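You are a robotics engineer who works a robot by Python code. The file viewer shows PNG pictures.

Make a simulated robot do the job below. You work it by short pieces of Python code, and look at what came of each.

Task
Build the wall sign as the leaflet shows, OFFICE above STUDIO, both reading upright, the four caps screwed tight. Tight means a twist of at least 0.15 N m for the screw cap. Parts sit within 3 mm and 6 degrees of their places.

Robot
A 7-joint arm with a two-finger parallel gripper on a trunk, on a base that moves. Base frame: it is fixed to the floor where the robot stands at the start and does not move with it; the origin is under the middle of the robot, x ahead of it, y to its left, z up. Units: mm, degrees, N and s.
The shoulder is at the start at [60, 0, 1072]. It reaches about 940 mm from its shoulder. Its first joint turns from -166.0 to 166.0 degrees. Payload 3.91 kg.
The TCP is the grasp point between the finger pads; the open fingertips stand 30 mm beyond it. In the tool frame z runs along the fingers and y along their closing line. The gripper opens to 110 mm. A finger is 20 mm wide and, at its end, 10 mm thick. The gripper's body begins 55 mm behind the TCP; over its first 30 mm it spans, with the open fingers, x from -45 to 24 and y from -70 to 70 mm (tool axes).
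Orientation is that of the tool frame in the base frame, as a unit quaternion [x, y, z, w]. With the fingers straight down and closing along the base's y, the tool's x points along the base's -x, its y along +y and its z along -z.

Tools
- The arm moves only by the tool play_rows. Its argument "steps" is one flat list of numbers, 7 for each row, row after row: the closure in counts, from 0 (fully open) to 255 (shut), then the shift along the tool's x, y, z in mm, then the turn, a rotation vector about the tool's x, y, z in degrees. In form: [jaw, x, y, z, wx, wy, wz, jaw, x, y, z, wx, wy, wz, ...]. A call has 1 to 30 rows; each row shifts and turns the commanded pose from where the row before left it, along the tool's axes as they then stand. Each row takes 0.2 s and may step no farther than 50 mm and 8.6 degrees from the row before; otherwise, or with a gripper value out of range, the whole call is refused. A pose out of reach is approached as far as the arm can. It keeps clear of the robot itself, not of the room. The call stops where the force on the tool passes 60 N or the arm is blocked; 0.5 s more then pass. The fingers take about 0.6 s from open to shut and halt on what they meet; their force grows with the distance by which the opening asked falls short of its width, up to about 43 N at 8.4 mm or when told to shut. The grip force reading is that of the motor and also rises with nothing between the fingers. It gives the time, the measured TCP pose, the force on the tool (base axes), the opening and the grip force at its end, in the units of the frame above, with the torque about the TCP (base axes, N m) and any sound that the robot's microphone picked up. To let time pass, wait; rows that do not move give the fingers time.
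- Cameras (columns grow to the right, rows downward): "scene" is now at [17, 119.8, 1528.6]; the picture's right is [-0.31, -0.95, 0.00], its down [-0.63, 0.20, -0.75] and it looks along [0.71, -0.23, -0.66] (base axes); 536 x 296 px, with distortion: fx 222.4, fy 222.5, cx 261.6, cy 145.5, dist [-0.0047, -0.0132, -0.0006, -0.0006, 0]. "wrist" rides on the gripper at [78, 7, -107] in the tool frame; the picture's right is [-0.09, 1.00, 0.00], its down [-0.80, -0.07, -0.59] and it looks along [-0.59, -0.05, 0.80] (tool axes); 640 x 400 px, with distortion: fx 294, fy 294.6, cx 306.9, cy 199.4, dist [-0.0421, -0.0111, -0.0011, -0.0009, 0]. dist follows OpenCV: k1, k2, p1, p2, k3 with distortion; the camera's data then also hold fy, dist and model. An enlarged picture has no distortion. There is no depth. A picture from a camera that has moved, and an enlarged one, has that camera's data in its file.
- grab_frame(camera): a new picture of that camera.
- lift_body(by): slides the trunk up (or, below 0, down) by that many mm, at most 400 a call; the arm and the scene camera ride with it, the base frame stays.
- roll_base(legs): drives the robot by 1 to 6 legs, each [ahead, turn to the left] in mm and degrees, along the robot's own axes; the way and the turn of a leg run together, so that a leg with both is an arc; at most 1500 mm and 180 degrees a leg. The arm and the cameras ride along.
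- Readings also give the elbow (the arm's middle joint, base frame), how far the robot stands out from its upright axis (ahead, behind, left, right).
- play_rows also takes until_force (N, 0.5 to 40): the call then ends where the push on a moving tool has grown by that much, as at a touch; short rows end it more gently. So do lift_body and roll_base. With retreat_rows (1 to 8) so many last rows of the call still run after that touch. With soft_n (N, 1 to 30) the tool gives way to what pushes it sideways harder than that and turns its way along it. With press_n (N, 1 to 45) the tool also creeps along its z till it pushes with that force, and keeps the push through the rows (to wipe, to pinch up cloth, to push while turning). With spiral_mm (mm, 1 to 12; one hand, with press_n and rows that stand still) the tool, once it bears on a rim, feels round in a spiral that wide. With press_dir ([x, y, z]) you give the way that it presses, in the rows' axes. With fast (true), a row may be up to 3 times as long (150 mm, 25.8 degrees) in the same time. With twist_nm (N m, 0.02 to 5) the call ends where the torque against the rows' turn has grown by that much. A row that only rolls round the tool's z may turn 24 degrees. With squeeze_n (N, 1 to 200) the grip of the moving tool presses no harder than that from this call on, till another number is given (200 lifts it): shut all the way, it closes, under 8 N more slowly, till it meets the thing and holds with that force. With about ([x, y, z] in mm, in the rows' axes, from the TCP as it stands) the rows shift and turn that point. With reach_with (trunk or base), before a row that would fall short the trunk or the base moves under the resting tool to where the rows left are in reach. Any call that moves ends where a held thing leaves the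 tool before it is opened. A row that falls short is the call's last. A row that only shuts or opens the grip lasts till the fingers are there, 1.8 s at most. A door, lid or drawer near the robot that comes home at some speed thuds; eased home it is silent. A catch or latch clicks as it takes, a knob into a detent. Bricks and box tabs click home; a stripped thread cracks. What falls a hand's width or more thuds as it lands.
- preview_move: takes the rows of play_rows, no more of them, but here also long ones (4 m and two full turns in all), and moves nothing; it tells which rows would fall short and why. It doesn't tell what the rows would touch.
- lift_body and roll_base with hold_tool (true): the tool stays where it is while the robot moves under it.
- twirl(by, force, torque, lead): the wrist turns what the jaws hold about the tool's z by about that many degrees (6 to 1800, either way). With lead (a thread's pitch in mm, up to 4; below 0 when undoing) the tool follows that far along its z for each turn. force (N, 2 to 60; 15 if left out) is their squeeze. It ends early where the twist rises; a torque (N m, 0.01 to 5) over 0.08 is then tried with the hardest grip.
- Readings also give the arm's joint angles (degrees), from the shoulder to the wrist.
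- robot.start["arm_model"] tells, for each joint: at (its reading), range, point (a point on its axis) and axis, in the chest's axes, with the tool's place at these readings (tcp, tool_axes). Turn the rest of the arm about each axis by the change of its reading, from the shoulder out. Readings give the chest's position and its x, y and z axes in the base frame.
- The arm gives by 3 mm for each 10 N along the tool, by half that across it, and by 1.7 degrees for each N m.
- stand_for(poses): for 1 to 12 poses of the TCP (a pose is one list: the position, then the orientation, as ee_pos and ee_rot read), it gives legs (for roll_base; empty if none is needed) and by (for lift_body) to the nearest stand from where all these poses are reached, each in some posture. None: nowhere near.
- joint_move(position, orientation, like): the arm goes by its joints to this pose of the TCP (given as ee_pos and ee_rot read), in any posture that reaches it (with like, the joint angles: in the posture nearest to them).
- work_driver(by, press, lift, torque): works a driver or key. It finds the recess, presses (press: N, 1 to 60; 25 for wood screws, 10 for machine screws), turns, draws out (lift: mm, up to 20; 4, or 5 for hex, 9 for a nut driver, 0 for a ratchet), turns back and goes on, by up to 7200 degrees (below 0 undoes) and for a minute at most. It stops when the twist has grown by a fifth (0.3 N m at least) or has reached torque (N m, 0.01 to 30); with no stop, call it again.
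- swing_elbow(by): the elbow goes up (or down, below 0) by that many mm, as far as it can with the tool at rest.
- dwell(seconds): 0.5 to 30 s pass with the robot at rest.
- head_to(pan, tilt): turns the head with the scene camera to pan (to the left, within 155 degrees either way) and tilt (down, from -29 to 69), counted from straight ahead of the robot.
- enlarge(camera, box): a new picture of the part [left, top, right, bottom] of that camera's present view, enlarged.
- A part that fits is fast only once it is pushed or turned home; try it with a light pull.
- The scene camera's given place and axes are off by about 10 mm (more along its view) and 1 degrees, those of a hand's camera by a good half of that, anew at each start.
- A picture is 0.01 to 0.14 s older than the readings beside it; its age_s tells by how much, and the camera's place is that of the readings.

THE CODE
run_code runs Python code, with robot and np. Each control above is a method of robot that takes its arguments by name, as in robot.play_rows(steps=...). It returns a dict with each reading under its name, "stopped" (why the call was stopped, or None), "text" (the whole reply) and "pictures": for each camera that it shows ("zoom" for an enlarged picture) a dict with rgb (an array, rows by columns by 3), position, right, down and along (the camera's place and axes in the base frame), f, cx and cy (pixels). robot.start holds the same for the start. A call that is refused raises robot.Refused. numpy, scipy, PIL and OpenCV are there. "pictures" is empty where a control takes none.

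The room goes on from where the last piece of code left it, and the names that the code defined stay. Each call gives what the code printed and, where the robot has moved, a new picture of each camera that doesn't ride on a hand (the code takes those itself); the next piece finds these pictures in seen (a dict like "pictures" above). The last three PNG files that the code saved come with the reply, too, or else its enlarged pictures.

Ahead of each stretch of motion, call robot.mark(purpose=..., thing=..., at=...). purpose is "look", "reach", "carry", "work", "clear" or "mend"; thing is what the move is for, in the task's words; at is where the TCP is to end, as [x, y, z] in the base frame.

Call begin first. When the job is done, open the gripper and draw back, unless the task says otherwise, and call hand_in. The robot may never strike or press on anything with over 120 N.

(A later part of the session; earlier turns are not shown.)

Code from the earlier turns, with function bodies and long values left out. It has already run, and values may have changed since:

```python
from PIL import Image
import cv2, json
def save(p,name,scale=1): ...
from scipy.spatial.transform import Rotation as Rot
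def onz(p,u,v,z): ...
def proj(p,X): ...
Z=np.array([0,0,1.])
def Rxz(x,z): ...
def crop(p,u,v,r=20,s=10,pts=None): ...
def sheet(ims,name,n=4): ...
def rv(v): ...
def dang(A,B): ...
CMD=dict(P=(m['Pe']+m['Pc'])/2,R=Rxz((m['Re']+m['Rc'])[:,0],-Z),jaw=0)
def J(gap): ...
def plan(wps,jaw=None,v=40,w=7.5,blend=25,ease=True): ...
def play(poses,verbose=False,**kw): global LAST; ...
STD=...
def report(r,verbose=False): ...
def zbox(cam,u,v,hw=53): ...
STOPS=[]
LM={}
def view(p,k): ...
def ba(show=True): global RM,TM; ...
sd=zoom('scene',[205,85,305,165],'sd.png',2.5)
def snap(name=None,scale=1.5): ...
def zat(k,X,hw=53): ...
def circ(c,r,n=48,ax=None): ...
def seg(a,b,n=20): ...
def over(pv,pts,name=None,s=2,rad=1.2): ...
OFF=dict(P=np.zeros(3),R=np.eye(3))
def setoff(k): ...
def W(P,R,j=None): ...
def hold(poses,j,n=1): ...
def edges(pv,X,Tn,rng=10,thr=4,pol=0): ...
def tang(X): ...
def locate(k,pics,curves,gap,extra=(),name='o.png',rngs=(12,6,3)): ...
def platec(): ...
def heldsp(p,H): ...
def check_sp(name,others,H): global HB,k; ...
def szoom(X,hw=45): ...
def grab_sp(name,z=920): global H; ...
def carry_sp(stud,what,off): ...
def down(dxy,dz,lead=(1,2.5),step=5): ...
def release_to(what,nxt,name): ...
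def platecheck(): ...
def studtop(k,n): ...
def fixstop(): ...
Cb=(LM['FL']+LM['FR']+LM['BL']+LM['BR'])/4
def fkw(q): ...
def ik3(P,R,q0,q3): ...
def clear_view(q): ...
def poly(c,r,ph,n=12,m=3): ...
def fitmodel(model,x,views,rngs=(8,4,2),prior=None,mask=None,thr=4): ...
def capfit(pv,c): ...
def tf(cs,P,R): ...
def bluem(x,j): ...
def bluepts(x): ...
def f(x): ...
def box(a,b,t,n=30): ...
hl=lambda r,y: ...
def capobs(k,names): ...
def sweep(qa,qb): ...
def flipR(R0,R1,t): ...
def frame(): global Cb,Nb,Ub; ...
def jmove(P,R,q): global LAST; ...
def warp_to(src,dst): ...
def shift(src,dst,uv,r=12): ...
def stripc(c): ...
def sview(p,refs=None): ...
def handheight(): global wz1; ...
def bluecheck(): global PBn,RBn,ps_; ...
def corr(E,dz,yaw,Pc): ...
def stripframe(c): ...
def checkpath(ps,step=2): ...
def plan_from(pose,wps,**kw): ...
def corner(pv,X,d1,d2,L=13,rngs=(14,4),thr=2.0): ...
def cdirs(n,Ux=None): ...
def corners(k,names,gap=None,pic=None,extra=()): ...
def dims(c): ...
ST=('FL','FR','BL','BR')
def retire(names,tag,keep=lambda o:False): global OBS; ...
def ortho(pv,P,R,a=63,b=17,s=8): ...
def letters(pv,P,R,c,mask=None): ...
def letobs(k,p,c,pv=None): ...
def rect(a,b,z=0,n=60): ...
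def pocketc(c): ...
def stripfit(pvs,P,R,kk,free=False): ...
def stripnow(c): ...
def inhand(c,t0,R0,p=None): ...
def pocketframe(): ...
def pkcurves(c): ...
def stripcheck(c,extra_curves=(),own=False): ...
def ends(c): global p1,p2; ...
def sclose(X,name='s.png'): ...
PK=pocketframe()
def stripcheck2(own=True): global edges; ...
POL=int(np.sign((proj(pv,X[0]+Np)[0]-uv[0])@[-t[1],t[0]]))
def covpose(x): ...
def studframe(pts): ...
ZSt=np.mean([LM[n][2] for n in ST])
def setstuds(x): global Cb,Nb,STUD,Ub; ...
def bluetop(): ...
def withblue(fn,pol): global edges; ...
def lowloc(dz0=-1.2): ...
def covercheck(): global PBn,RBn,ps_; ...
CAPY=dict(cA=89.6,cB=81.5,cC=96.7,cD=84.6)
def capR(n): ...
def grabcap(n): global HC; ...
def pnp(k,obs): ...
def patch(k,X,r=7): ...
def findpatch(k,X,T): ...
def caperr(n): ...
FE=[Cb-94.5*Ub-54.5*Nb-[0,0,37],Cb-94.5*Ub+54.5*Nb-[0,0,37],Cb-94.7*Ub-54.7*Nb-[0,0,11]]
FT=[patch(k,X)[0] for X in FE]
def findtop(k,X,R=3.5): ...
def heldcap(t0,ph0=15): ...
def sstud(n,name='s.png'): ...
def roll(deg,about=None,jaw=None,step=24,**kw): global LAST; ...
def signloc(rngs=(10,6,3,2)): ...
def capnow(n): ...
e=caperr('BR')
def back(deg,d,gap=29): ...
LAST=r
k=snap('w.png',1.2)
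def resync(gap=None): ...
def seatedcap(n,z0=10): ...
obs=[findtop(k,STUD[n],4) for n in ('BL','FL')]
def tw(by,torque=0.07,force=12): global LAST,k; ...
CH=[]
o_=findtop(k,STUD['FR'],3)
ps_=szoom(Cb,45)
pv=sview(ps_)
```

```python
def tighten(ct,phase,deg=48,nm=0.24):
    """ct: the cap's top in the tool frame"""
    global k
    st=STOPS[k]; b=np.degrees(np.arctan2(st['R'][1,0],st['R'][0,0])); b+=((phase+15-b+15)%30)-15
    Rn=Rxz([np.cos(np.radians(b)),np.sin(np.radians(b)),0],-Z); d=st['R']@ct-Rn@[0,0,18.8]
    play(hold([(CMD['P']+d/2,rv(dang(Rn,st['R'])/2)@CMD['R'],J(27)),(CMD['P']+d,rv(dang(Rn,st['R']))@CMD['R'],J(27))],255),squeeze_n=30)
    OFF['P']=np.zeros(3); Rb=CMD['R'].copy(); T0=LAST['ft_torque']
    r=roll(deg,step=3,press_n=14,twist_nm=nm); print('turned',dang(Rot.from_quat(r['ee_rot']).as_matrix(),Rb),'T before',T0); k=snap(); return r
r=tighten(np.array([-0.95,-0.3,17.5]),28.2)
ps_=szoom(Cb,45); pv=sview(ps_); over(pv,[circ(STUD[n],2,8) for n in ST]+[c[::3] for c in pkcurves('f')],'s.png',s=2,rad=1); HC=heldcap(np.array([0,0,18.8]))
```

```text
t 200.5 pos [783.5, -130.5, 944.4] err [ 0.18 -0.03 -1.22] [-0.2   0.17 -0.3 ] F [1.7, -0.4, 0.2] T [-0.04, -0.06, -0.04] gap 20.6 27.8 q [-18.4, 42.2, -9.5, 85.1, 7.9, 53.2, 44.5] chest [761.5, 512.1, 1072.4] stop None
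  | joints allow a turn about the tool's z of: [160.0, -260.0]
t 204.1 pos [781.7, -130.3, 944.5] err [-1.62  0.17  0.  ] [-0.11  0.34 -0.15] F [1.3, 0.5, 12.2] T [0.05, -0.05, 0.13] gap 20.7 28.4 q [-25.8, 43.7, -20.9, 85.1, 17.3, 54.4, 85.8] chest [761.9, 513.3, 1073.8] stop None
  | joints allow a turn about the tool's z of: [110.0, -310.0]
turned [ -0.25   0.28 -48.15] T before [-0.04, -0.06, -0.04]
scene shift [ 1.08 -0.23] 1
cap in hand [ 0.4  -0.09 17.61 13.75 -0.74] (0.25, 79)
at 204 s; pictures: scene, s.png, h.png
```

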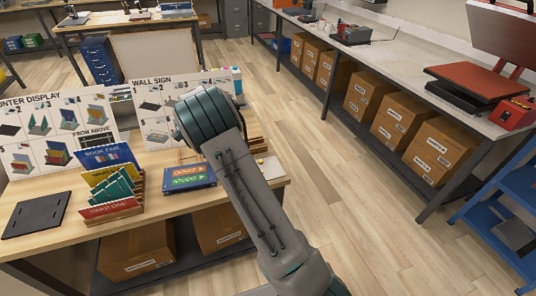

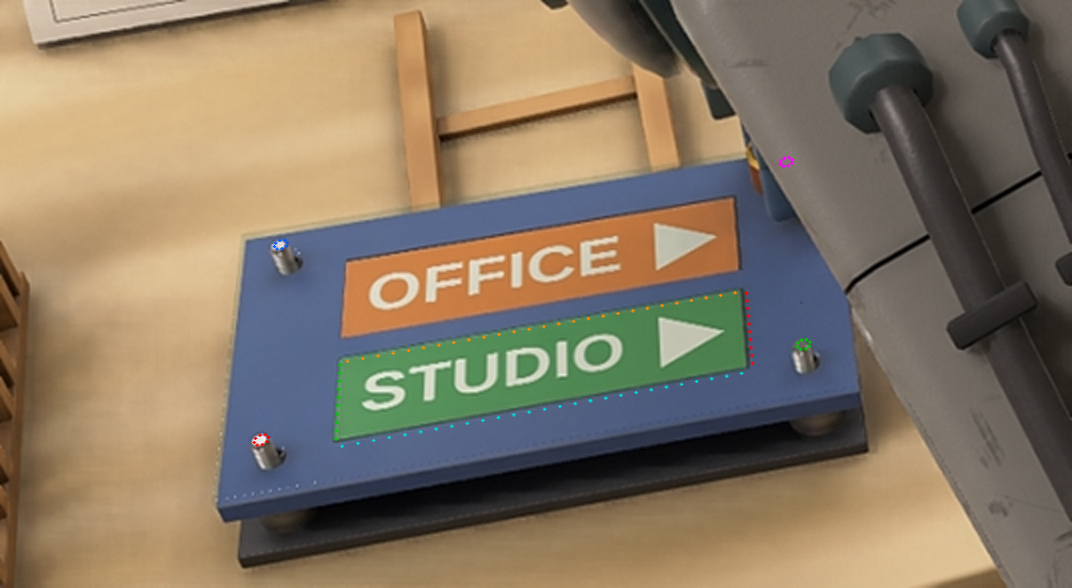

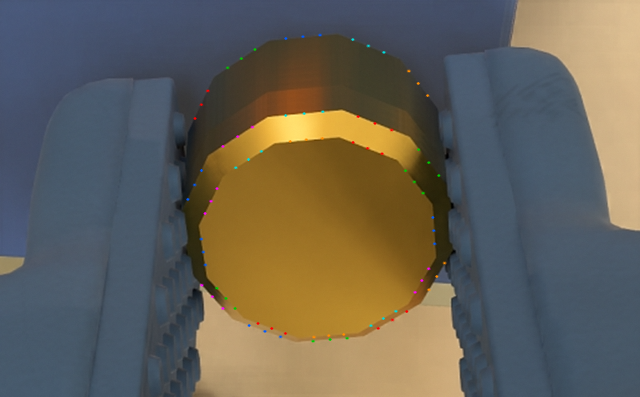

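```python
Rb=CMD['R'].copy(); r=roll(72,step=3,press_n=14,twist_nm=0.14); print('turned',dang(Rot.from_quat(r['ee_rot']).as_matrix(),Rb)); k=snap('w.png',1.2); HC=heldcap(HC[:3])
```

```text
t 205.5 pos [781.3, -130.6, 944.2] err [-2.02 -0.13  0.  ] [-0.01 -0.01 -0.  ] F [1.3, 0.7, 0.1] T [0.01, 0.01, -0.17] gap 20.7 28.2 q [-26.7, 44.0, -22.6, 85.0, 19.2, 54.9, 92.6] chest [761.4, 512.3, 1072.8] stop stopped in row 5: the torque grew by the amount asked; the commanded pose is now the measured one
  | joints allow a turn about the tool's z of: [100.0, -310.0]
  | stopped in row 5: the torque grew by the amount asked; the commanded pose is now the measured one
turned [-0.01 -0.01 -8.32]
cap in hand [ 0.58 -0.11 17.26 12.13 -0.6 ] (0.25, 73)
at 205 s; pictures: scene, w.png, h.png
```

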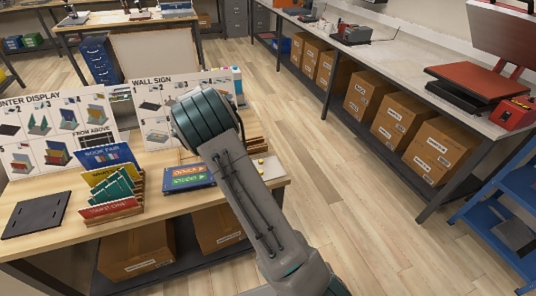

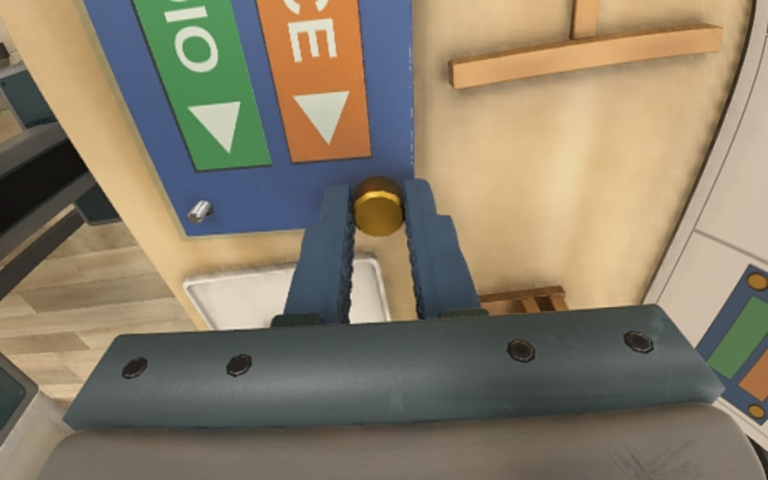

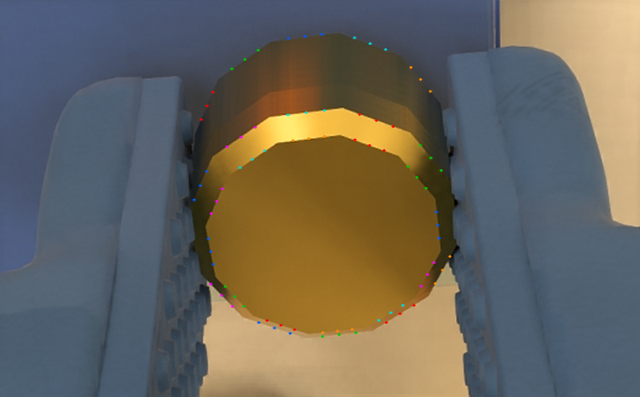

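```python
Rb=CMD['R'].copy(); r=roll(6,step=2,press_n=14); print('turned',dang(Rot.from_quat(r['ee_rot']).as_matrix(),Rb)); k=snap(); HC=heldcap(HC[:3],12)
ps_=szoom(Cb,45); pv=sview(ps_); over(pv,[circ(STUD[n],2,8) for n in ST]+[c[::3] for c in pkcurves('f')],'s.png',s=2,rad=1);
```

```text
t 206.6 pos [781.3, -130.4, 944.2] err [-2.02  0.07  0.  ] [-0.12  0.01  1.27] F [-0.3, 0.8, 14.2] T [0.25, 0.01, 0.43] gap 20.8 28.5 q [-27.4, 44.4, -23.7, 84.9, 20.1, 55.0, 96.8] chest [762.2, 513.2, 1073.5] stop None
  | joints allow a turn about the tool's z of: [100.0, -320.0]
turned [-0.12  0.01 -4.73]
cap in hand [ 0.63 -0.11 17.25 11.71 -0.64] (0.22, 77)
scene shift [ 0.91 -0.13] 1
at 207 s; pictures: scene, h.png, s.png
```

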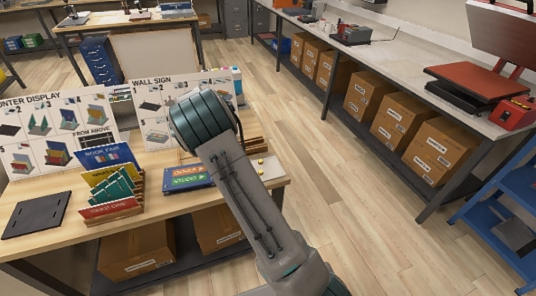

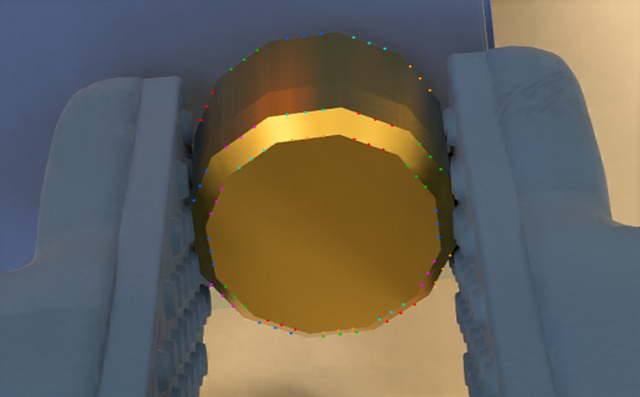

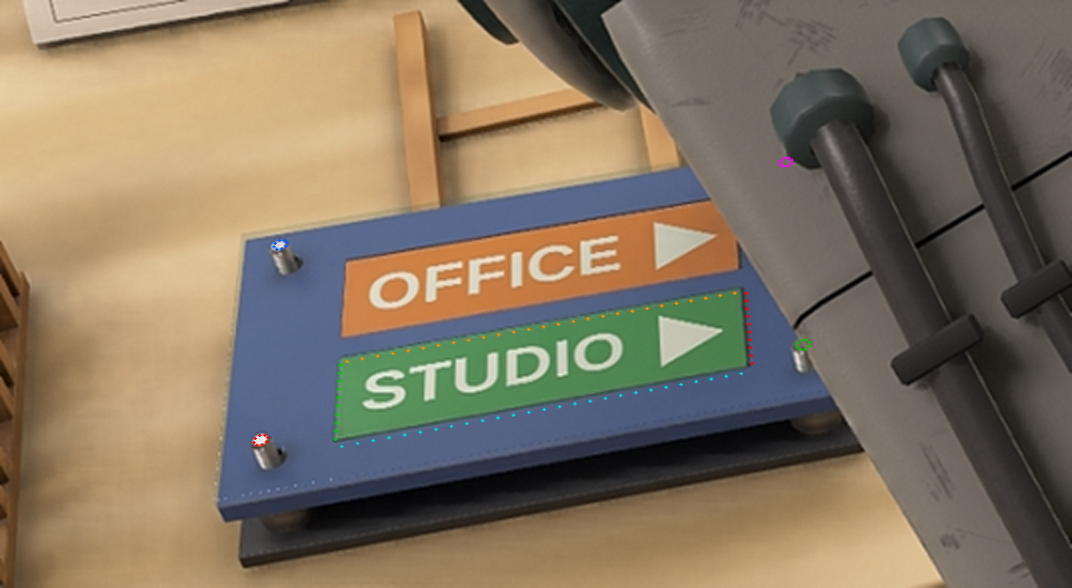

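```python
def letgo(what):
    global k
    robot.mark(purpose='clear',thing=what,at=list(np.round(CMD['P']+[0,0,40])))
    P=CMD['P']+[0,0,LAST['wrist_force'][2]*0.3+0.3]; R=CMD['R']@rv([0,0,-max(0,LAST['ft_torque'][2])*1.5])
    play([(P,R,255),(P,R,J(30))]); k=snap(); resync(J(30)); OFF.update(P=np.zeros(3),R=np.eye(3))
def bearing(R): return np.degrees(np.arctan2(R[1,0],R[0,0]))
def Rb_(b): return Rxz([np.cos(np.radians(b)),np.sin(np.radians(b)),0],-Z)
def tocap(n,what):
    global k
    P=CMD['P']; c=LM[n]; b0=(bearing(CMD['R'])+60)%360-60; b1=CAPY[n]+90; f=lambda t:Rb_(b0+t*(b1-b0)); Q=np.array([c[0],c[1],980])
    robot.mark(purpose='reach',thing=what,at=[round(c[0]),round(c[1]),917])
    play(plan([([P[0],P[1],985],f(0.12)),((Q+[P[0],P[1],990])/2,f(0.5)),(Q,f(0.85)),([c[0],c[1],936],f(1))],v=36,w=8.4,blend=16))
    k=snap('w.png',1); capobs(k,[a for a in CAPS]); ba(False); setoff(k); print(STOPS[k]['P'],LM[n])
CAPS=['cA','cB','cC']; CAPY['cC']=66.7
letgo('first cap'); tocap('cC','second cap')
ps_=szoom(Cb,45); save(ps_,'s.png',2)
```

```text
t 207.2 pos [782.2, -130.0, 944.5] err [-1.12  0.47 -4.26] [-0.12  0.01  0.62] F [-1.1, -1.4, 6.6] T [0.11, -0.07, 0.03] gap 29.9 0.0 q [-27.4, 44.2, -23.7, 85.0, 20.1, 55.0, 96.8] chest [761.0, 511.6, 1072.4] stop None
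  | joints allow a turn about the tool's z of: [100.0, -320.0]
t 212.5 pos [686.8, -33.5, 932.3] err [ 1.39 -0.87 -3.7 ] [ 0.09 -0.14 -0.35] F [0.2, 0.0, -0.6] T [0.0, 0.01, -0.01] gap 30.0 0.1 q [9.9, 32.4, 14.5, 107.2, -11.5, 41.9, -64.5] chest [761.0, 511.3, 1072.4] stop None
  | joints allow a turn about the tool's z of: [300.0, -150.0]
cC [ 9.56 21.8 ] [ 1.05 -0.89] 0.01
rms 0.41 finger 0.65 TM [  76.16    3.82 -100.5 ] rot [0.41 0.32 0.28] k% [ 0.   -0.13 -0.04] scene [ 6.13 12.04 17.01  0.82 -0.01 -0.34  0.37]
outliers []
OFF [-0.12  0.05 -4.04] [ 0.15 -0.02 -0.3 ]
[685.29 -32.58 931.96] [685.47 -32.69 896.9 ]
at 212 s; pictures: scene, w.png, s.png
```

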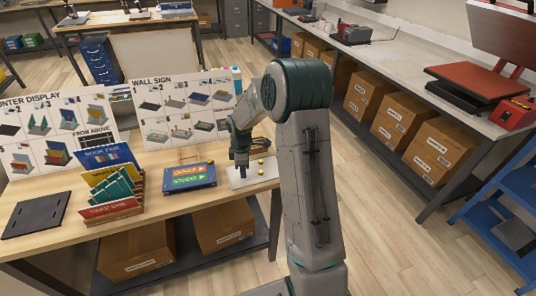

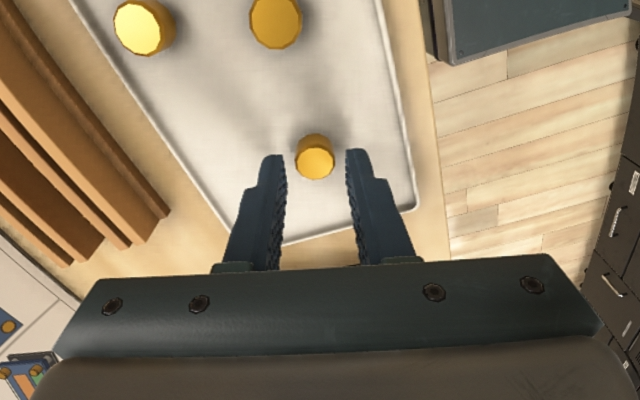

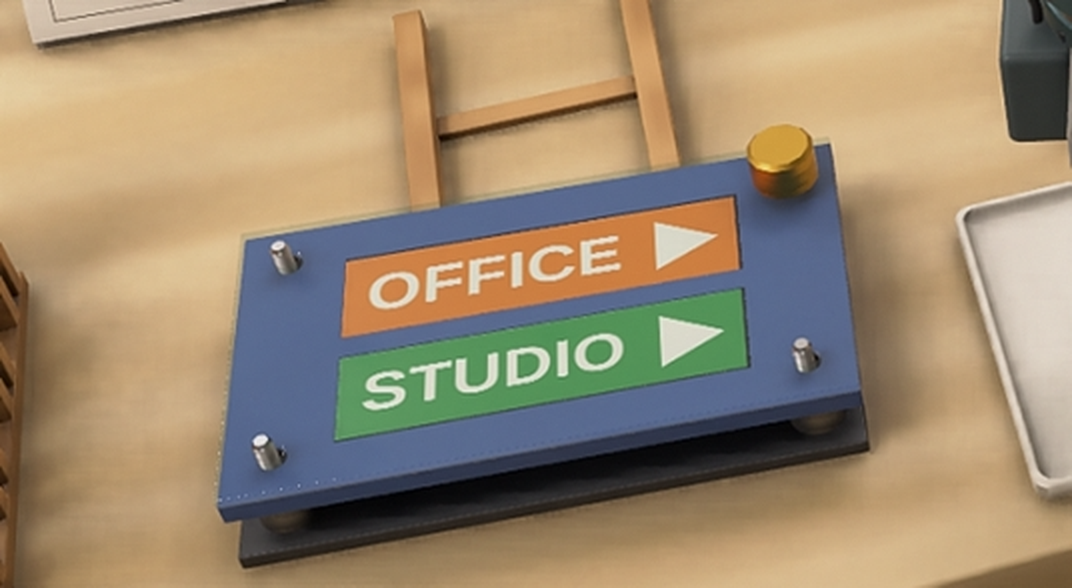

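```python
cs=[]
for c in 'fb': X=pkcurves(c); cs+=[X[0],X[1][::-1],X[2][::-1],X[3]]
for kk in range(k-5,k):
    st=STOPS[kk]; withblue(lambda:locate(kk,[st['pic']]*4,cs,30,[([-13,-12,17],[13,12,36])],name=None,rngs=(5,3,2)),POL); print('   ',kk,'tilt',st['R'][:2,2]*57.3,'tips over pane',[round((st['P']+st['R']@[0,y_,31.1])[2]-PK['C'][2]-3,2) for y_ in (-20,20)])
sheet([crop(STOPS[kk]['pic'],316,170,r=40,s=3.2) for kk in range(k-5,k)],'ch.png',5)
```

```text
n 732 med 0.22 vs meas [ 0.74  0.67 -0.01  0.   -0.01 -0.02] P [ 785.12 -129.65  944.3 ]
    64 tilt [-0.45  0.71] tips over pane [np.float64(1.92), np.float64(1.33)]
n 772 med 0.01 vs meas [ 0.62  0.4   0.28  0.   -0.02  0.62] P [ 783.44 -129.35  944.5 ]
    65 tilt [-0.25 -0.1 ] tips over pane [np.float64(1.78), np.float64(1.87)]
n 836 med 0.23 vs meas [ 1.5   0.92 -0.06 -0.01 -0.    0.  ] P [ 782.99 -129.22  943.7 ]
    66 tilt [0.08 0.01] tips over pane [np.float64(1.03), np.float64(1.01)]
n 876 med 0.03 vs meas [ 1.2   0.88 -0.34 -0.02 -0.01  0.22] P [ 782.91 -129.04  943.72]
    67 tilt [ 0.01 -0.03] tips over pane [np.float64(1.03), np.float64(1.05)]
n 876 med 0.25 vs meas [ 0.77  0.57 -0.61 -0.03 -0.   -0.  ] P [ 782.83 -129.34  943.6 ]
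    68 tilt [-0.   -0.05] tips over pane [np.float64(0.9), np.float64(0.94)]
at 212 s; pictures: ch.png
```

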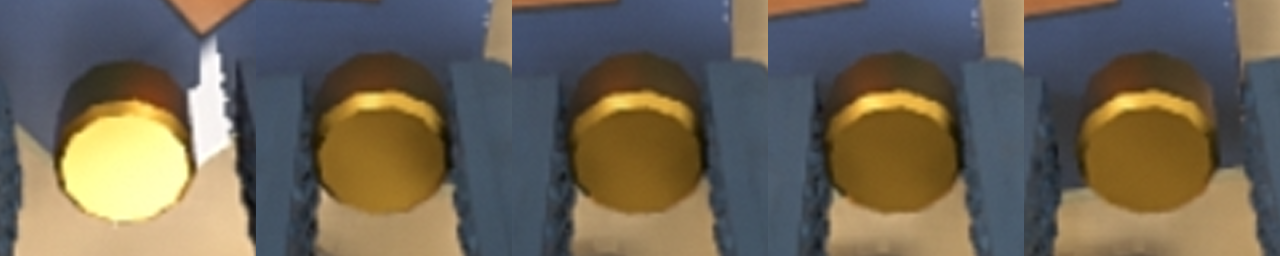

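```python
ZPN=PK['C'][2]+4
def grabcap(n):
    global HC
    c=LM[n]; r=play(hold(plan([W([c[0],c[1],c[2]+21.8],capR(n))],v=18),255),squeeze_n=22); assert 19<r['finger_gap']<23
    HC=heldcap(np.array([0,0,21.5])); CAPS.remove(n)
def capover(n,stud,other,what,off):
    global k,FE,FT,CH,e,HC
    OFF.update(P=np.array(off,float),R=np.eye(3)); Rk=capR(n); tg=STUD[stud]+[0,0,29]-Rk@(HC[:3]+[0,0,15]); P=CMD['P']
    robot.mark(purpose='carry',thing=what,at=list(np.round(tg-[0,0,32])))
    play(plan([W([P[0],P[1],988],Rk),W(tg,Rk)],v=34,blend=25)); k=snap('w.png',1.2); CH=[]
    pnp(k,[findtop(k,STUD[m_],4) for m_ in [stud]+other]); HC=heldcap(HC[:3]); e=caperr(stud); sheet(CH,'ch.png',len(CH))
grabcap('cC'); capover('cC','FL',['BL'],'second cap onto the front left stud',[0,0,-4])
```

```text
t 214.0 pos [685.9, -32.1, 919.1] err [ 0.31  0.64 -3.64] [-0.05  0.14 -0.18] F [0.6, 0.0, -0.3] T [-0.01, 0.0, -0.01] gap 20.9 20.0 q [9.4, 33.7, 14.1, 107.7, -12.3, 39.8, -64.3] chest [761.1, 511.4, 1072.4] stop None
  | joints allow a turn about the tool's z of: [300.0, -150.0]
cap in hand [ 0.09 -0.07 22.39 15.31 -0.6 ] (0.22, 72)
t 217.2 pos [957.9, -91.7, 985.7] err [-0.01 -0.68 -3.87] [ 0.2  -0.16 -0.24] F [0.0, 0.3, 0.0] T [0.04, 0.02, 0.0] gap 20.9 19.6 q [-18.5, 39.9, 17.6, 83.5, -12.9, 58.8, -36.6] chest [761.1, 511.3, 1072.4] stop None
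  | joints allow a turn about the tool's z of: [250.0, -160.0]
pnp [-0.29 -0.82  0.32  0.02 -0.   -0.4 ] 0.4 2
OFF [-0.12 -2.11 -3.42] [ 0.26 -0.09 -0.68]
cap in hand [ 0.12 -0.06 22.35 15.37 -0.69] (0.21, 74)
cap bottom minus stud top [ 0.08 -2.   29.62]
at 217 s; pictures: scene, w.png, h.png, ch.png
```

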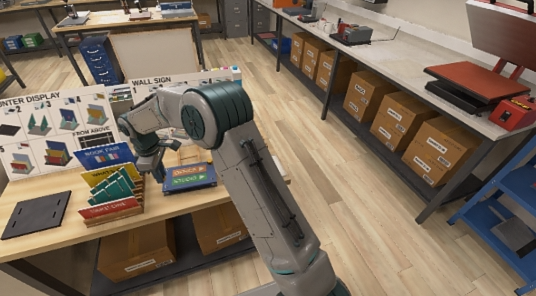

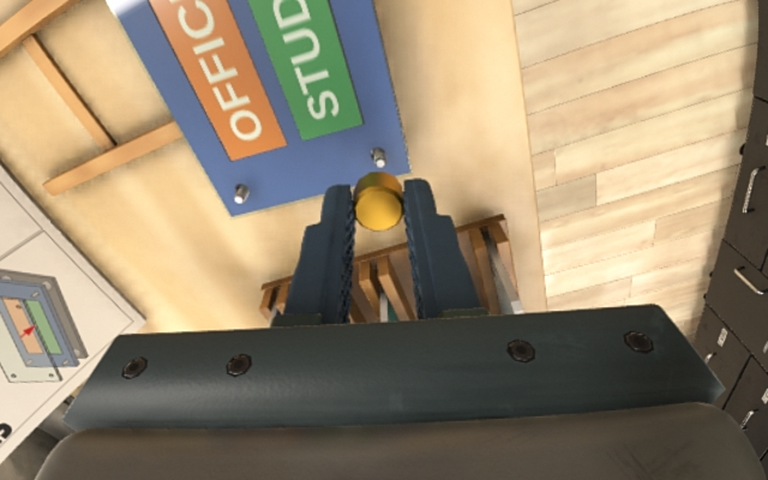

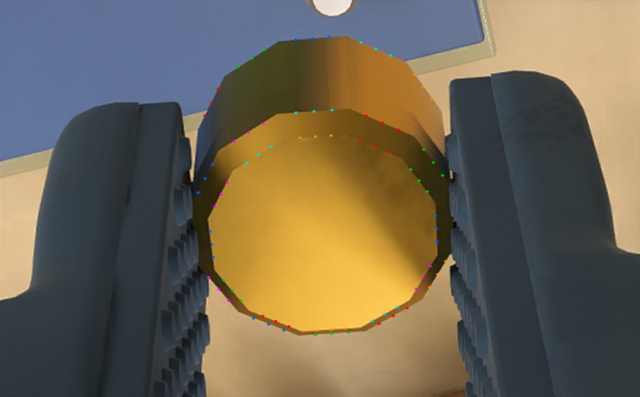

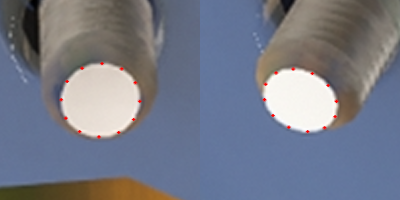

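```python
def pkc(c,sx,sy): return PK[c]+PK['R']@[sx*62.3,sy*16.9,0]
def caplow(stud,other):
    global k,CH,e
    k=snap(); CH=[]; pnp(k,[findtop(k,STUD[m_]) for m_ in other]+[o for o in (findpatch(k,X,T_) for X,T_ in zip(FE,FT)) if o]); e=caperr(stud); sheet(CH,'ch.png',len(CH))
FE=[pkc('f',-1,1),pkc('f',-1,-1),pkc('b',-1,-1)]; FT=[patch(k,X)[0] for X in FE]
r=play(plan([(CMD['P']-e+[0,0,2.5],None)],v=20)); caplow('FL',['BL'])
```

```text
t 218.4 pos [959.8, -89.6, 958.8] err [ 1.97 -0.58 -3.65] [ 0.2  -0.16 -0.24] F [0.0, 0.1, -0.3] T [-0.02, -0.01, 0.0] gap 20.9 19.6 q [-18.8, 41.7, 17.1, 85.1, -13.5, 55.4, -36.0] chest [761.2, 511.2, 1072.4] stop None
  | joints allow a turn about the tool's z of: [250.0, -160.0]
patch [0.62 1.  ] 0.84
patch [0.88 1.12] 0.97
patch [1.25 1.25] 0.99
pnp [-1.06 -0.96  0.78 -0.   -0.   -0.3 ] 0.7 3
OFF [ 0.22 -1.81 -3.65] [ 0.28 -0.07 -0.57]
cap bottom minus stud top [0.32 0.32 2.27]
at 218 s; pictures: scene, ch.png
```

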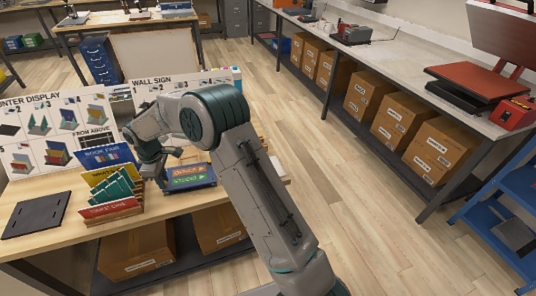

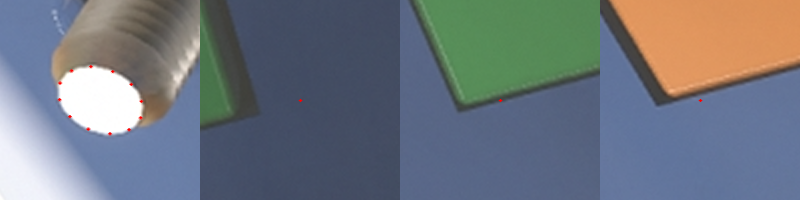

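```python
def seton(stud,other):
    global HC,e
    h=e[2]; P=CMD['P']-e*[.9,.9,0]
    play([(P-[0,0,z_],CMD['R'],255) for z_ in (max(0,h-1.2),h+0.5,h+2,h+3.5,h+5)],until_force=3.5); fixstop(); caplow(stud,other); HC=heldcap(HC[:3]); e=caperr(stud)
seton('FL',['BL'])
```

```text
t 220.1 pos [958.2, -90.4, 953.5] err [ 0.66 -1.1  -1.68] [ 0.22 -0.05 -0.24] F [-0.1, -0.3, -2.7] T [-0.02, 0.03, -0.01] gap 20.9 19.7 q [-18.8, 42.0, 17.0, 85.4, -13.7, 54.9, -35.9] chest [761.2, 511.2, 1072.3] stop stopped in row 5: the force on the tool changed by as much as was asked; the commanded pose now lies on the row's line, as far along as the tool got
  | joints allow a turn about the tool's z of: [250.0, -160.0]
  | stopped in row 5: the force on the tool changed by as much as was asked; the commanded pose now lies on the row's line, as far along as the tool got
patch [-0.38  1.25] 0.73
patch [-0.12  1.38] 0.97
patch [0.25 1.62] 0.99
pnp [-0.17 -1.07  1.05 -0.   -0.01 -0.28] 0.8 3
OFF [ 0.2  -1.76 -3.63] [ 0.26  0.03 -0.62]
cap bottom minus stud top [-0.06  0.07 -3.01]
cap in hand [ 0.16 -0.09 22.4  15.   -0.72] (0.2, 77)
cap bottom minus stud top [-0.1   0.06 -3.06]
at 220 s; pictures: scene, ch.png, h.png
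```

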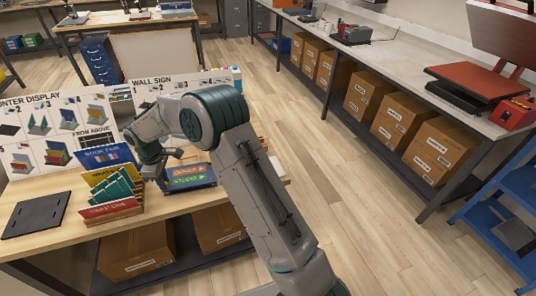

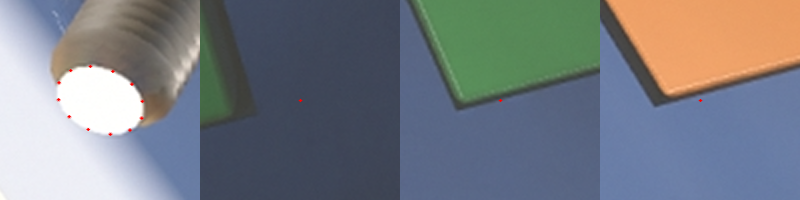

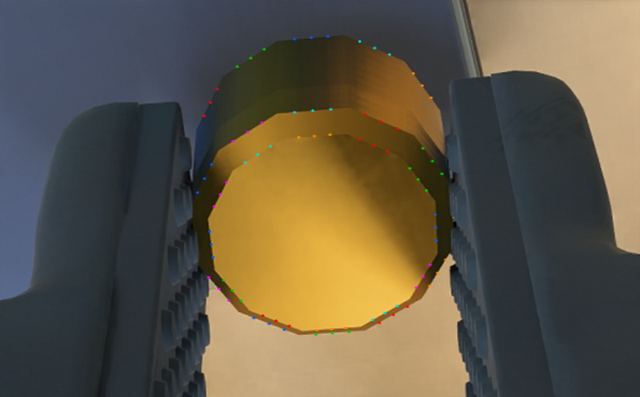

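```python
def capintool(z0=22.):
    p=zbox('wrist',316,168,53); pv=view(p,None); a=p['rgb'].astype(float)
    m=((a[...,2]<0.5*a[...,0])&(a[...,1]>0.56*a[...,0])&(a[...,0]>40)).astype(np.uint8); best=None
    hull=lambda c:cv2.convexHull(proj(pv,np.vstack([circ(c+[0,0,1.5],10.8,24),circ(c+[0,0,15],10.8,24)])).astype(np.float32))
    def score(x,y):
        q=np.zeros(m.shape,np.uint8); cv2.fillConvexPoly(q,np.round(hull(np.array([x,y,z0]))).astype(np.int32),1); return (q&m).sum()-0.5*q.sum()
    x0,y0=max(((x,y) for x in np.arange(-3,3.1,.5) for y in np.arange(-3,3.1,.5)),key=lambda a:score(*a)); res=[]
    for ph in (0,7.5,15,22.5):
        cx_=np.array([c[1][0] for c in poly([0,0,0],11,ph)]); fr=np.nonzero(cx_>3)[0]; bk=np.nonzero(cx_<-3)[0]
        def model(x,j,fr=fr,bk=bk):
            A=poly(x[:3]+[0,0,1.5],11,x[3]); B=poly(x[:3]+[-0.15,0,15],11,x[3]); return poly(x[:3],9.5,x[3])+[A[i] for i in fr]+[A[i] for i in bk]+[B[i] for i in fr]
        for dx in (-.7,0,.7):
            x,med,nn=fitmodel(model,[x0+dx,y0,z0,ph],[pv],(8,5,3,2),prior=lambda y:np.r_[(y[2]-z0)/.4],thr=2.5); res.append((med-nn*0.01,x,med,nn,model))
    _,x,med,nn,model=min(res,key=lambda a:a[0]); x[3]%=30; CH.append(cv2.resize(over(pv,model(x,0),s=1,rad=1.5)[:,120:517],(200,200))); print('   cap in tool',x,med,nn); return x,nn
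def short(r): print('t',r['clock'],'z',r['ee_pos'][2],'F',r['wrist_force'],'T',r['ft_torque'],'gap',r['finger_gap'],'q3,q7',r['joint angles'][2],r['joint angles'][6],'bearing',round(bearing(Rot.from_quat(r['ee_rot']).as_matrix())),r['stopped'],[l for l in r['text'].splitlines() if not l.startswith(STD+('joints allow','stopped','mean force'))])
report_long=report; report=lambda r,v=False:short(r)
TURN=0
def fwd(deg,d=np.zeros(3),close=True,dr=0):
    global TURN
    P=CMD['P']+d; R=CMD['R']@rv([0,0,dr])
    if close: play([(P,R,J(26)),(P,R,255)],squeeze_n=14)
    b0=bearing(CMD['R']); r=roll(deg,twist_nm=0.16); TURN+=(b0-bearing(CMD['R'])+10)%360-10; print('   total',round(TURN)); return r
def cycle(b,f):
    global k
    back(b,np.array([0,0,-0.5])); k=snap(); x,nn=capintool(); d=np.zeros(3); dr=0
    if nn>55: d=CMD['R']@(np.clip(x[:3]-[0,0,21.8],-2,2)*0.85); dr=np.clip(x[3]-15,-8,8)
    return fwd(f,d,dr=dr)
robot.mark(purpose='work',thing='second cap, screwed tight',at=list(np.round(STOPS[k]['P']-[0,0,4])))
CH=[]; play([(CMD['P']-[0,0,1.0],CMD['R']@rv([0,0,6]),255)]+[(CMD['P']-[0,0,1.0],CMD['R']@rv([0,0,6+24*i]),255) for i in range(1,6)],twist_nm=0.16); assert not LAST['stopped']; TURN=126
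r=cycle(210,210); k=snap('w.png',1.2); capintool(); sheet(CH,'ch.png',len(CH))
```

```text
t 221.7 z 953.4 F [-3.6, -0.1, 3.0] T [-0.04, 0.04, -0.01] gap 20.9 q3,q7 -13.1 73.2 bearing 30 None []
t 225.2 z 951.8 F [-0.3, -0.7, -0.8] T [-0.03, 0.04, -0.02] gap 28.9 q3,q7 36.5 -108.8 bearing -119 None []
   cap in tool [-1.19  0.31 20.2  16.  ] 0.12 71
t 226.3 z 952.3 F [-0.2, 0.2, 0.6] T [-0.01, -0.01, 0.04] gap 20.9 q3,q7 36.2 -107.4 bearing -121 None []
t 228.5 z 952.3 F [-4.2, -0.6, -0.3] T [-0.02, 0.06, 0.03] gap 21.1 q3,q7 -13.1 74.3 bearing 29 None []
   total 336
   cap in tool [ 0.27 -0.06 22.08 14.13] 0.05 82
at 229 s; pictures: scene, w.png, ch.png
```

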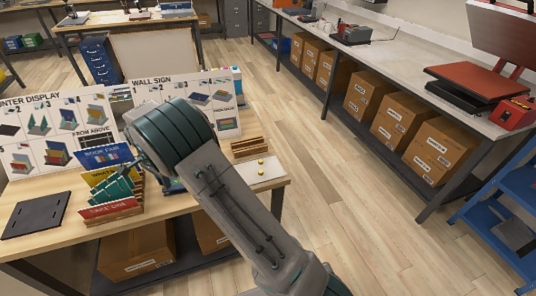

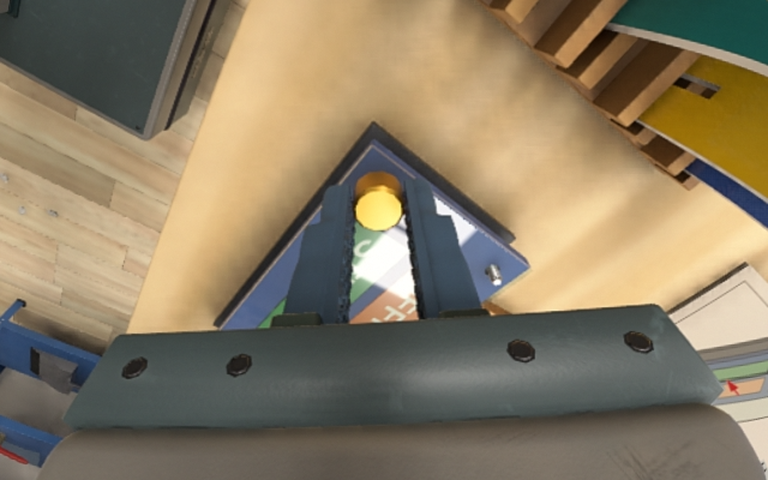

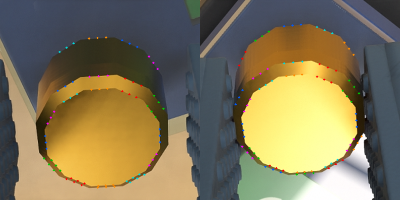

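```python
CH=[]
for b in (240,240,210,210):
    r=cycle(b,b)
    if r['stopped']: break
k=snap('w.png',1.2); capintool(); sheet(CH,'ch.png',len(CH))
```

```text
t 231.7 z 951.1 F [0.3, -0.2, 0.5] T [-0.02, 0.03, -0.01] gap 29.2 q3,q7 43.0 -134.2 bearing -90 None []
   cap in tool [-1.5  -0.21 22.48 14.65] 0.2 81
t 232.7 z 952.8 F [-2.1, -2.0, 0.0] T [-0.06, 0.03, -0.02] gap 21.1 q3,q7 42.9 -134.0 bearing -90 None []
t 235.3 z 952.1 F [-4.3, 0.9, -0.1] T [0.0, 0.05, 0.04] gap 21.1 q3,q7 -12.9 74.1 bearing 30 None []
   total 576
t 238.5 z 950.7 F [0.4, 0.8, -0.4] T [0.02, -0.05, -0.02] gap 29.0 q3,q7 43.1 -134.0 bearing -90 None []
   cap in tool [-0.15  0.06 21.42 14.87] 0.12 79
t 239.5 z 951.8 F [-0.1, 1.2, 1.3] T [-0.01, 0.0, -0.02] gap 21.5 q3,q7 43.0 -134.0 bearing -90 None []
t 241.9 z 951.2 F [0.4, -0.4, 0.0] T [-0.02, 0.0, 0.05] gap 21.5 q3,q7 -12.6 73.5 bearing 30 None []
   total 816
t 244.9 z 951.2 F [0.7, 0.1, -0.3] T [0.01, 0.0, 0.01] gap 29.3 q3,q7 36.7 -107.8 bearing -120 None []
   cap in tool [-2.53 -1.51 22.62 13.31] 0.18 21
t 245.9 z 950.7 F [-0.4, 0.9, 1.2] T [-0.02, -0.08, 0.03] gap 21.0 q3,q7 36.6 -107.4 bearing -120 None []
t 248.6 z 949.7 F [-1.8, 1.1, 0.1] T [0.0, 0.02, -0.01] gap 21.0 q3,q7 -12.5 73.6 bearing 30 None []
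   total 1026
t 252.0 z 951.2 F [-0.1, -0.7, 0.3] T [0.0, 0.06, -0.02] gap 29.1 q3,q7 36.8 -107.6 bearing -120 None []
   cap in tool [-2.86 -0.61 23.03 12.67] 0.2 21
t 253.0 z 950.7 F [-0.6, 0.9, 1.0] T [-0.01, -0.04, 0.01] gap 21.3 q3,q7 36.8 -107.7 bearing -120 None []
t 255.3 z 950.5 F [-1.0, 0.6, -0.1] T [0.05, 0.04, 0.04] gap 21.3 q3,q7 -12.4 73.5 bearing 30 None []
   total 1236
   cap in tool [-0.71 -0.07 22.16 13.21] 0.14 81
at 255 s; pictures: scene, w.png, ch.png
```

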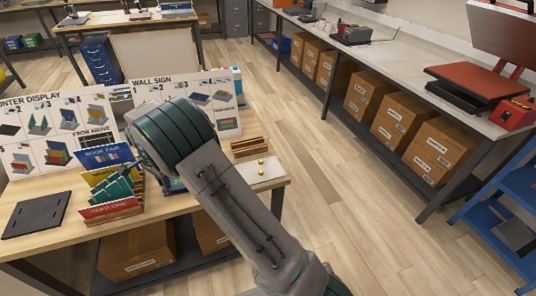

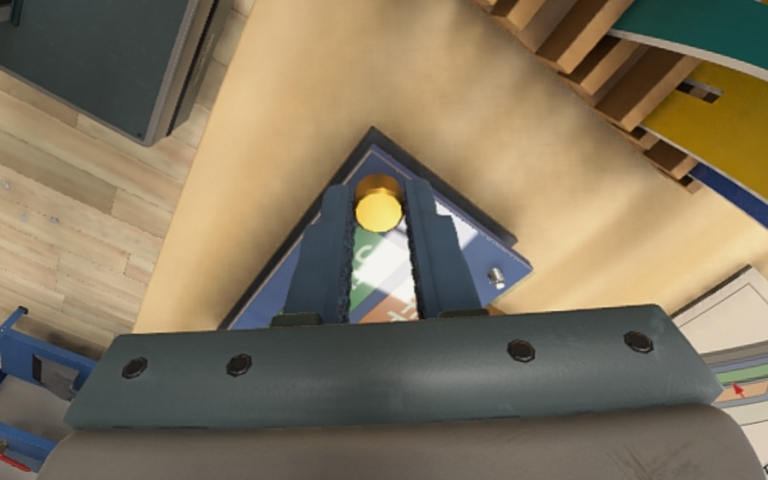

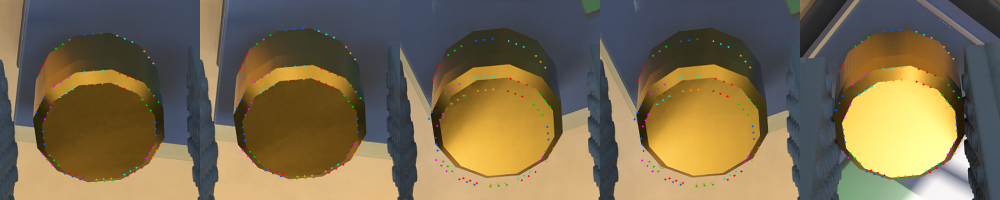

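```python
def findseat(deg):
    global TURN,k
    b0=bearing(CMD['R']); r=roll(deg,step=3,twist_nm=0.13,squeeze_n=200); TURN+=(b0-bearing(CMD['R'])+10)%360-10; print('   total',round(TURN)); k=snap('w.png',1.2)
    if r['stopped']: resync(255)
    return r
CH=[]; r=cycle(240,150)
if not r['stopped']: r=findseat(87)
capintool(); sheet(CH,'ch.png',len(CH))
```

```text
t 258.5 z 950.6 F [-0.8, -0.3, 0.4] T [-0.02, 0.02, 0.0] gap 29.3 q3,q7 43.4 -133.9 bearing -90 None []
   cap in tool [-0.68  0.01 22.34 13.41] 0.13 79
t 259.5 z 950.3 F [-1.6, -2.3, 1.4] T [0.0, -0.04, 0.03] gap 20.8 q3,q7 43.5 -135.0 bearing -89 None []
t 261.3 z 949.9 F [-0.7, 0.3, 0.2] T [-0.02, 0.04, 0.02] gap 20.8 q3,q7 9.1 -4.9 bearing 121 None []
   total 1386
t 267.7 z 949.7 F [-1.2, 2.5, 0.5] T [-0.09, -0.09, -0.08] gap 20.6 q3,q7 -4.7 45.1 bearing 63 stopped in row 20: the torque grew by the amount asked; the commanded pose is now the measured one []
   total 1445
   cap in tool [-0.48 -0.05 22.23 13.9 ] 0.13 78
at 268 s; pictures: scene, w.png, ch.png
```

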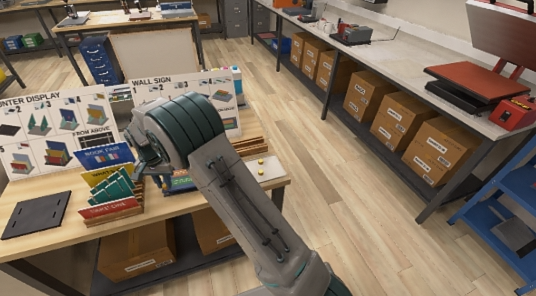

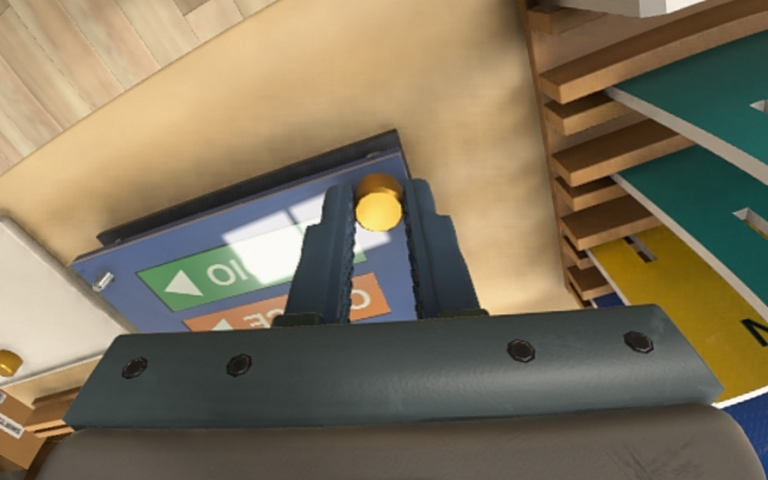

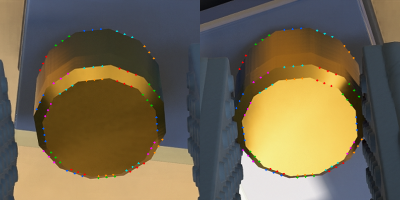

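```python
def pulltight(first=5,step=2.5,goal=0.25,maxn=6):
    global k,TURN
    P=CMD['P']-[0,0,4.0]; R=CMD['R']
    r=play([(P,R,255),(P,R@rv([0,0,first/2]),255),(P,R@rv([0,0,first]),255)]); TURN+=first
    for i in range(maxn):
        if r['ft_torque'][2]>=goal: break
        r=play([(P,CMD['R']@rv([0,0,step]),255)]); TURN+=step
    k=snap('w.png',1.2); capintool(); print('total',TURN); return r
k0=k; r=pulltight()
Image.fromarray(np.hstack([STOPS[k0]['pic']['rgb'],STOPS[k]['pic']['rgb']])).save('w.png')
```

```text
t 268.5 z 949.7 F [-2.0, -1.3, 8.5] T [0.05, 0.11, 0.21] gap 20.6 q3,q7 -5.8 48.9 bearing 59 None []
t 269.3 z 949.7 F [-0.2, 0.0, 8.5] T [0.12, 0.06, 0.07] gap 20.6 q3,q7 -6.3 51.1 bearing 56 None []
t 269.8 z 949.7 F [-1.1, 1.4, 8.5] T [0.07, 0.07, 0.22] gap 20.6 q3,q7 -6.9 52.9 bearing 54 None []
t 270.2 z 949.6 F [-1.9, 1.9, 7.5] T [0.04, 0.05, 0.18] gap 20.6 q3,q7 -7.6 55.1 bearing 52 None []
t 270.6 z 949.4 F [-0.8, 0.8, 8.0] T [0.06, 0.04, 0.18] gap 20.4 q3,q7 -8.0 57.1 bearing 49 None []
t 271.2 z 949.4 F [-0.7, 2.1, 7.1] T [0.04, 0.07, 0.27] gap 20.3 q3,q7 -8.6 59.3 bearing 47 None []
   cap in tool [-0.2  -0.06 21.92  7.39] 0.16 80
total 1462.0893575624846
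at 271 s; pictures: scene, w.png
```

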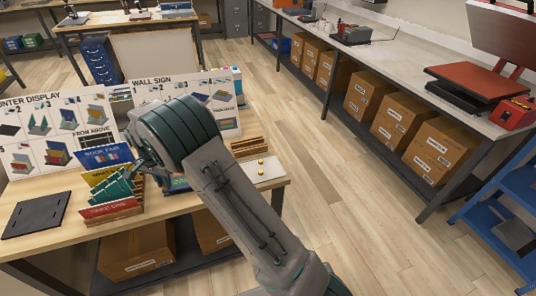

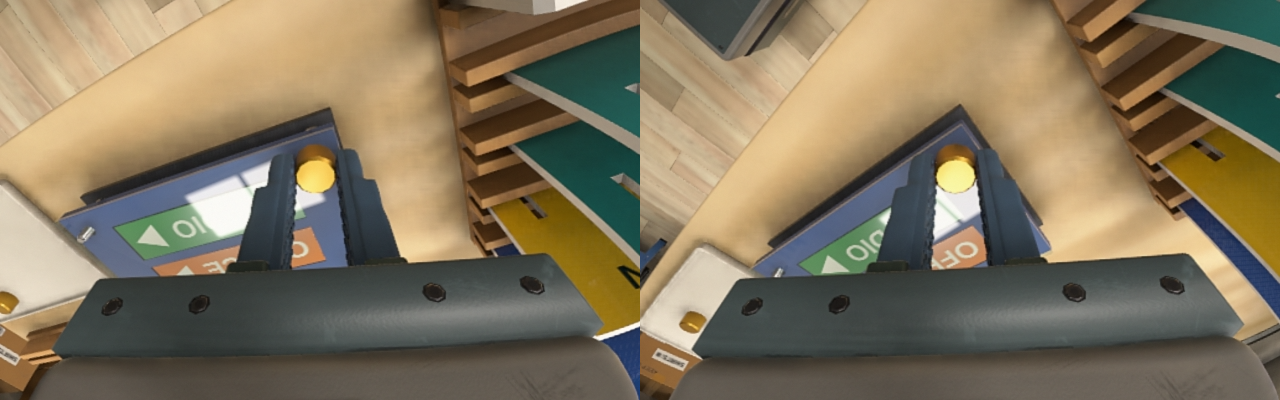

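```python
def edgeyaw(kk,a,b,z):
    st=STOPS[kk]; st['P']=st['P0'].copy(); st['R']=st['R0'].copy(); pv=view(st['pic'],kk); A=onz(pv,*a,z); B=onz(pv,*b,z); X=seg(A,B,60)[3:-3]
    for rng in (4,2):
        uv,n,ok=edges(pv,X,tang(X),rng); Q=np.array([onz(pv,*u,z) for u in uv[ok]]); vx,vy,x0,y0=cv2.fitLine(Q[:,:2].astype(np.float32),cv2.DIST_HUBER,0,.01,.01).ravel(); d=np.array([vx,vy,0]); c=np.array([x0,y0,z]); X=c+np.outer((X-c)@d,d)
    return round(np.degrees(np.arctan(vy/vx)),2)
print(edgeyaw(k0,(84,193),(330,108),879),edgeyaw(k,(769-640,240),(960-640,104),879))
print(edgeyaw(k0,(10,140),(280,4),879),edgeyaw(k,(650-640,212),(840-640,5),879),bearing(STOPS[k0]['R0']),bearing(STOPS[k]['R0']),LAST['gripper_force'])
sheet(CH[-2:],'ch.png',2)
```

```text
-12.52 -12.61
Traceback (most recent call last):
  File "code122", line 8, in <module>
    print(edgeyaw(k0,(10,140),(280,4),879),edgeyaw(k,(650-640,212),(840-640,5),879),bearing(STOPS[k0]['R0']),bearing(STOPS[k]['R0']),LAST['gripper_force'])
                                           ~~~~~~~^^^^^^^^^^^^^^^^^^^^^^^^^^^^^^^^^
  File "code122", line 5, in edgeyaw
    uv,n,ok=edges(pv,X,tang(X),rng); Q=np.array([onz(pv,*u,z) for u in uv[ok]]); vx,vy,x0,y0=cv2.fitLine(Q[:,:2].astype(np.float32),cv2.DIST_HUBER,0,.01,.01).ravel(); d=np.array([vx,vy,0]); c=np.array([x0,y0,z]); X=c+np.outer((X-c)@d,d)
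                                                                                                         ~^^^^^^
IndexError: too many indices for array: array is 1-dimensional, but 2 were indexed
at 271 s; pictures: none, as the robot has not moved
```

```python
print(LAST['gripper_force'])
r=play([(CMD['P'],CMD['R']@rv([0,0,4]),255)]); k=snap(); capintool(); sheet(CH[-3:],'ch.png',3); print(r['gripper_force'],bearing(STOPS[k]['R0']),bearing(STOPS[k-1]['R0']),bearing(STOPS[k0]['R0']))
```

```text
41.8
t 271.8 z 949.2 F [-0.6, 0.7, 5.5] T [0.06, 0.02, 0.29] gap 20.3 q3,q7 -9.6 62.7 bearing 43 None []
   cap in tool [-0.04 -0.05 21.69  5.09] 0.09 79
42.0 42.53041958879388 46.65474157739779 63.210296131024364
at 272 s; pictures: scene, ch.png
```

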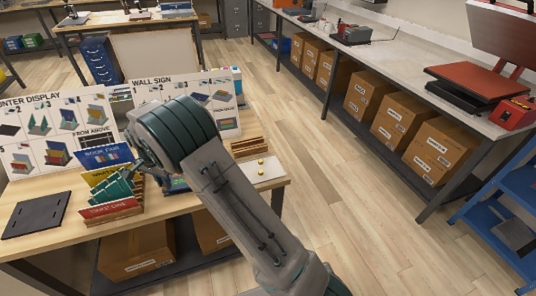

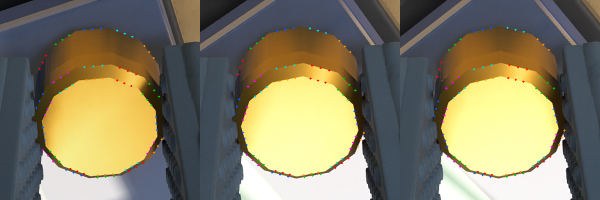

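```python
def letgo(what):
    global k
    robot.mark(purpose='clear',thing=what,at=list(np.round(CMD['P']+[0,0,40])))
    P=CMD['P']+[0,0,4.0]; R=CMD['R']@rv([0,0,-0.3])
    play([(P,R,255),(P,R,J(30))]); k=snap(); resync(J(30)); OFF.update(P=np.zeros(3),R=np.eye(3))
report=report_long
letgo('second cap'); tocap('cA','third cap')
vs=view(sd,'s'); st=STOPS[1]
over(vs,tf([seg([x_,-70,z_],[x_,70,z_]) for x_ in (24,-45) for z_ in (-55,-110)]+[seg([x_,y_,-55],[x_,y_,-110],10) for x_ in (24,-45) for y_ in (-70,70)],st['P'],st['R']),'o.png',s=2)
ps_=szoom(Cb,45); pv=sview(ps_); over(pv,[circ(STUD[n],2,8) for n in ST]+[c[::3] for c in pkcurves('f')],'s.png',s=2,rad=1);
```

```text
t 272.6 pos [958.3, -86.9, 950.0] err [0.09 0.01 0.54] [-0.15  0.01  0.55] F [-0.5, 0.2, 0.9] T [0.01, -0.01, 0.0] gap 30.5 0.1 q [-36.5, 40.9, -9.6, 86.6, 7.8, 53.1, 62.8] chest [761.1, 511.4, 1072.4] stop None
  | joints allow a turn about the tool's z of: [140.0, -280.0]
t 276.9 pos [619.6, -15.2, 936.0] err [-0.54  0.92  0.  ] [-0.11  0.11 -0.4 ] F [-0.2, 0.3, 0.9] T [-0.02, -0.03, 0.0] gap 30.5 0.1 q [20.2, 31.8, 17.4, 108.1, -13.7, 41.9, -93.3] chest [761.0, 511.5, 1072.4] stop None
  | joints allow a turn about the tool's z of: [330.0, -120.0]
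cA [ 9.56 14.37] [-0.1  -0.12] 0.02
cB [9.55 6.84] [-0.01 -0.55] 0.01
rms 0.41 finger 0.63 TM [  76.18    3.8  -100.46] rot [0.4  0.32 0.27] k% [ 0.01 -0.14 -0.02] scene [ 6.07 12.12 17.23  0.83 -0.01 -0.34  0.35]
outliers []
OFF [-0.37  1.39 -0.  ] [-0.12  0.11 -0.48]
[619.77 -14.73 936.  ] [620.08 -16.11 896.88]
scene shift [0.24 0.01] 3
at 277 s; pictures: scene, w.png, o.png, s.png
```

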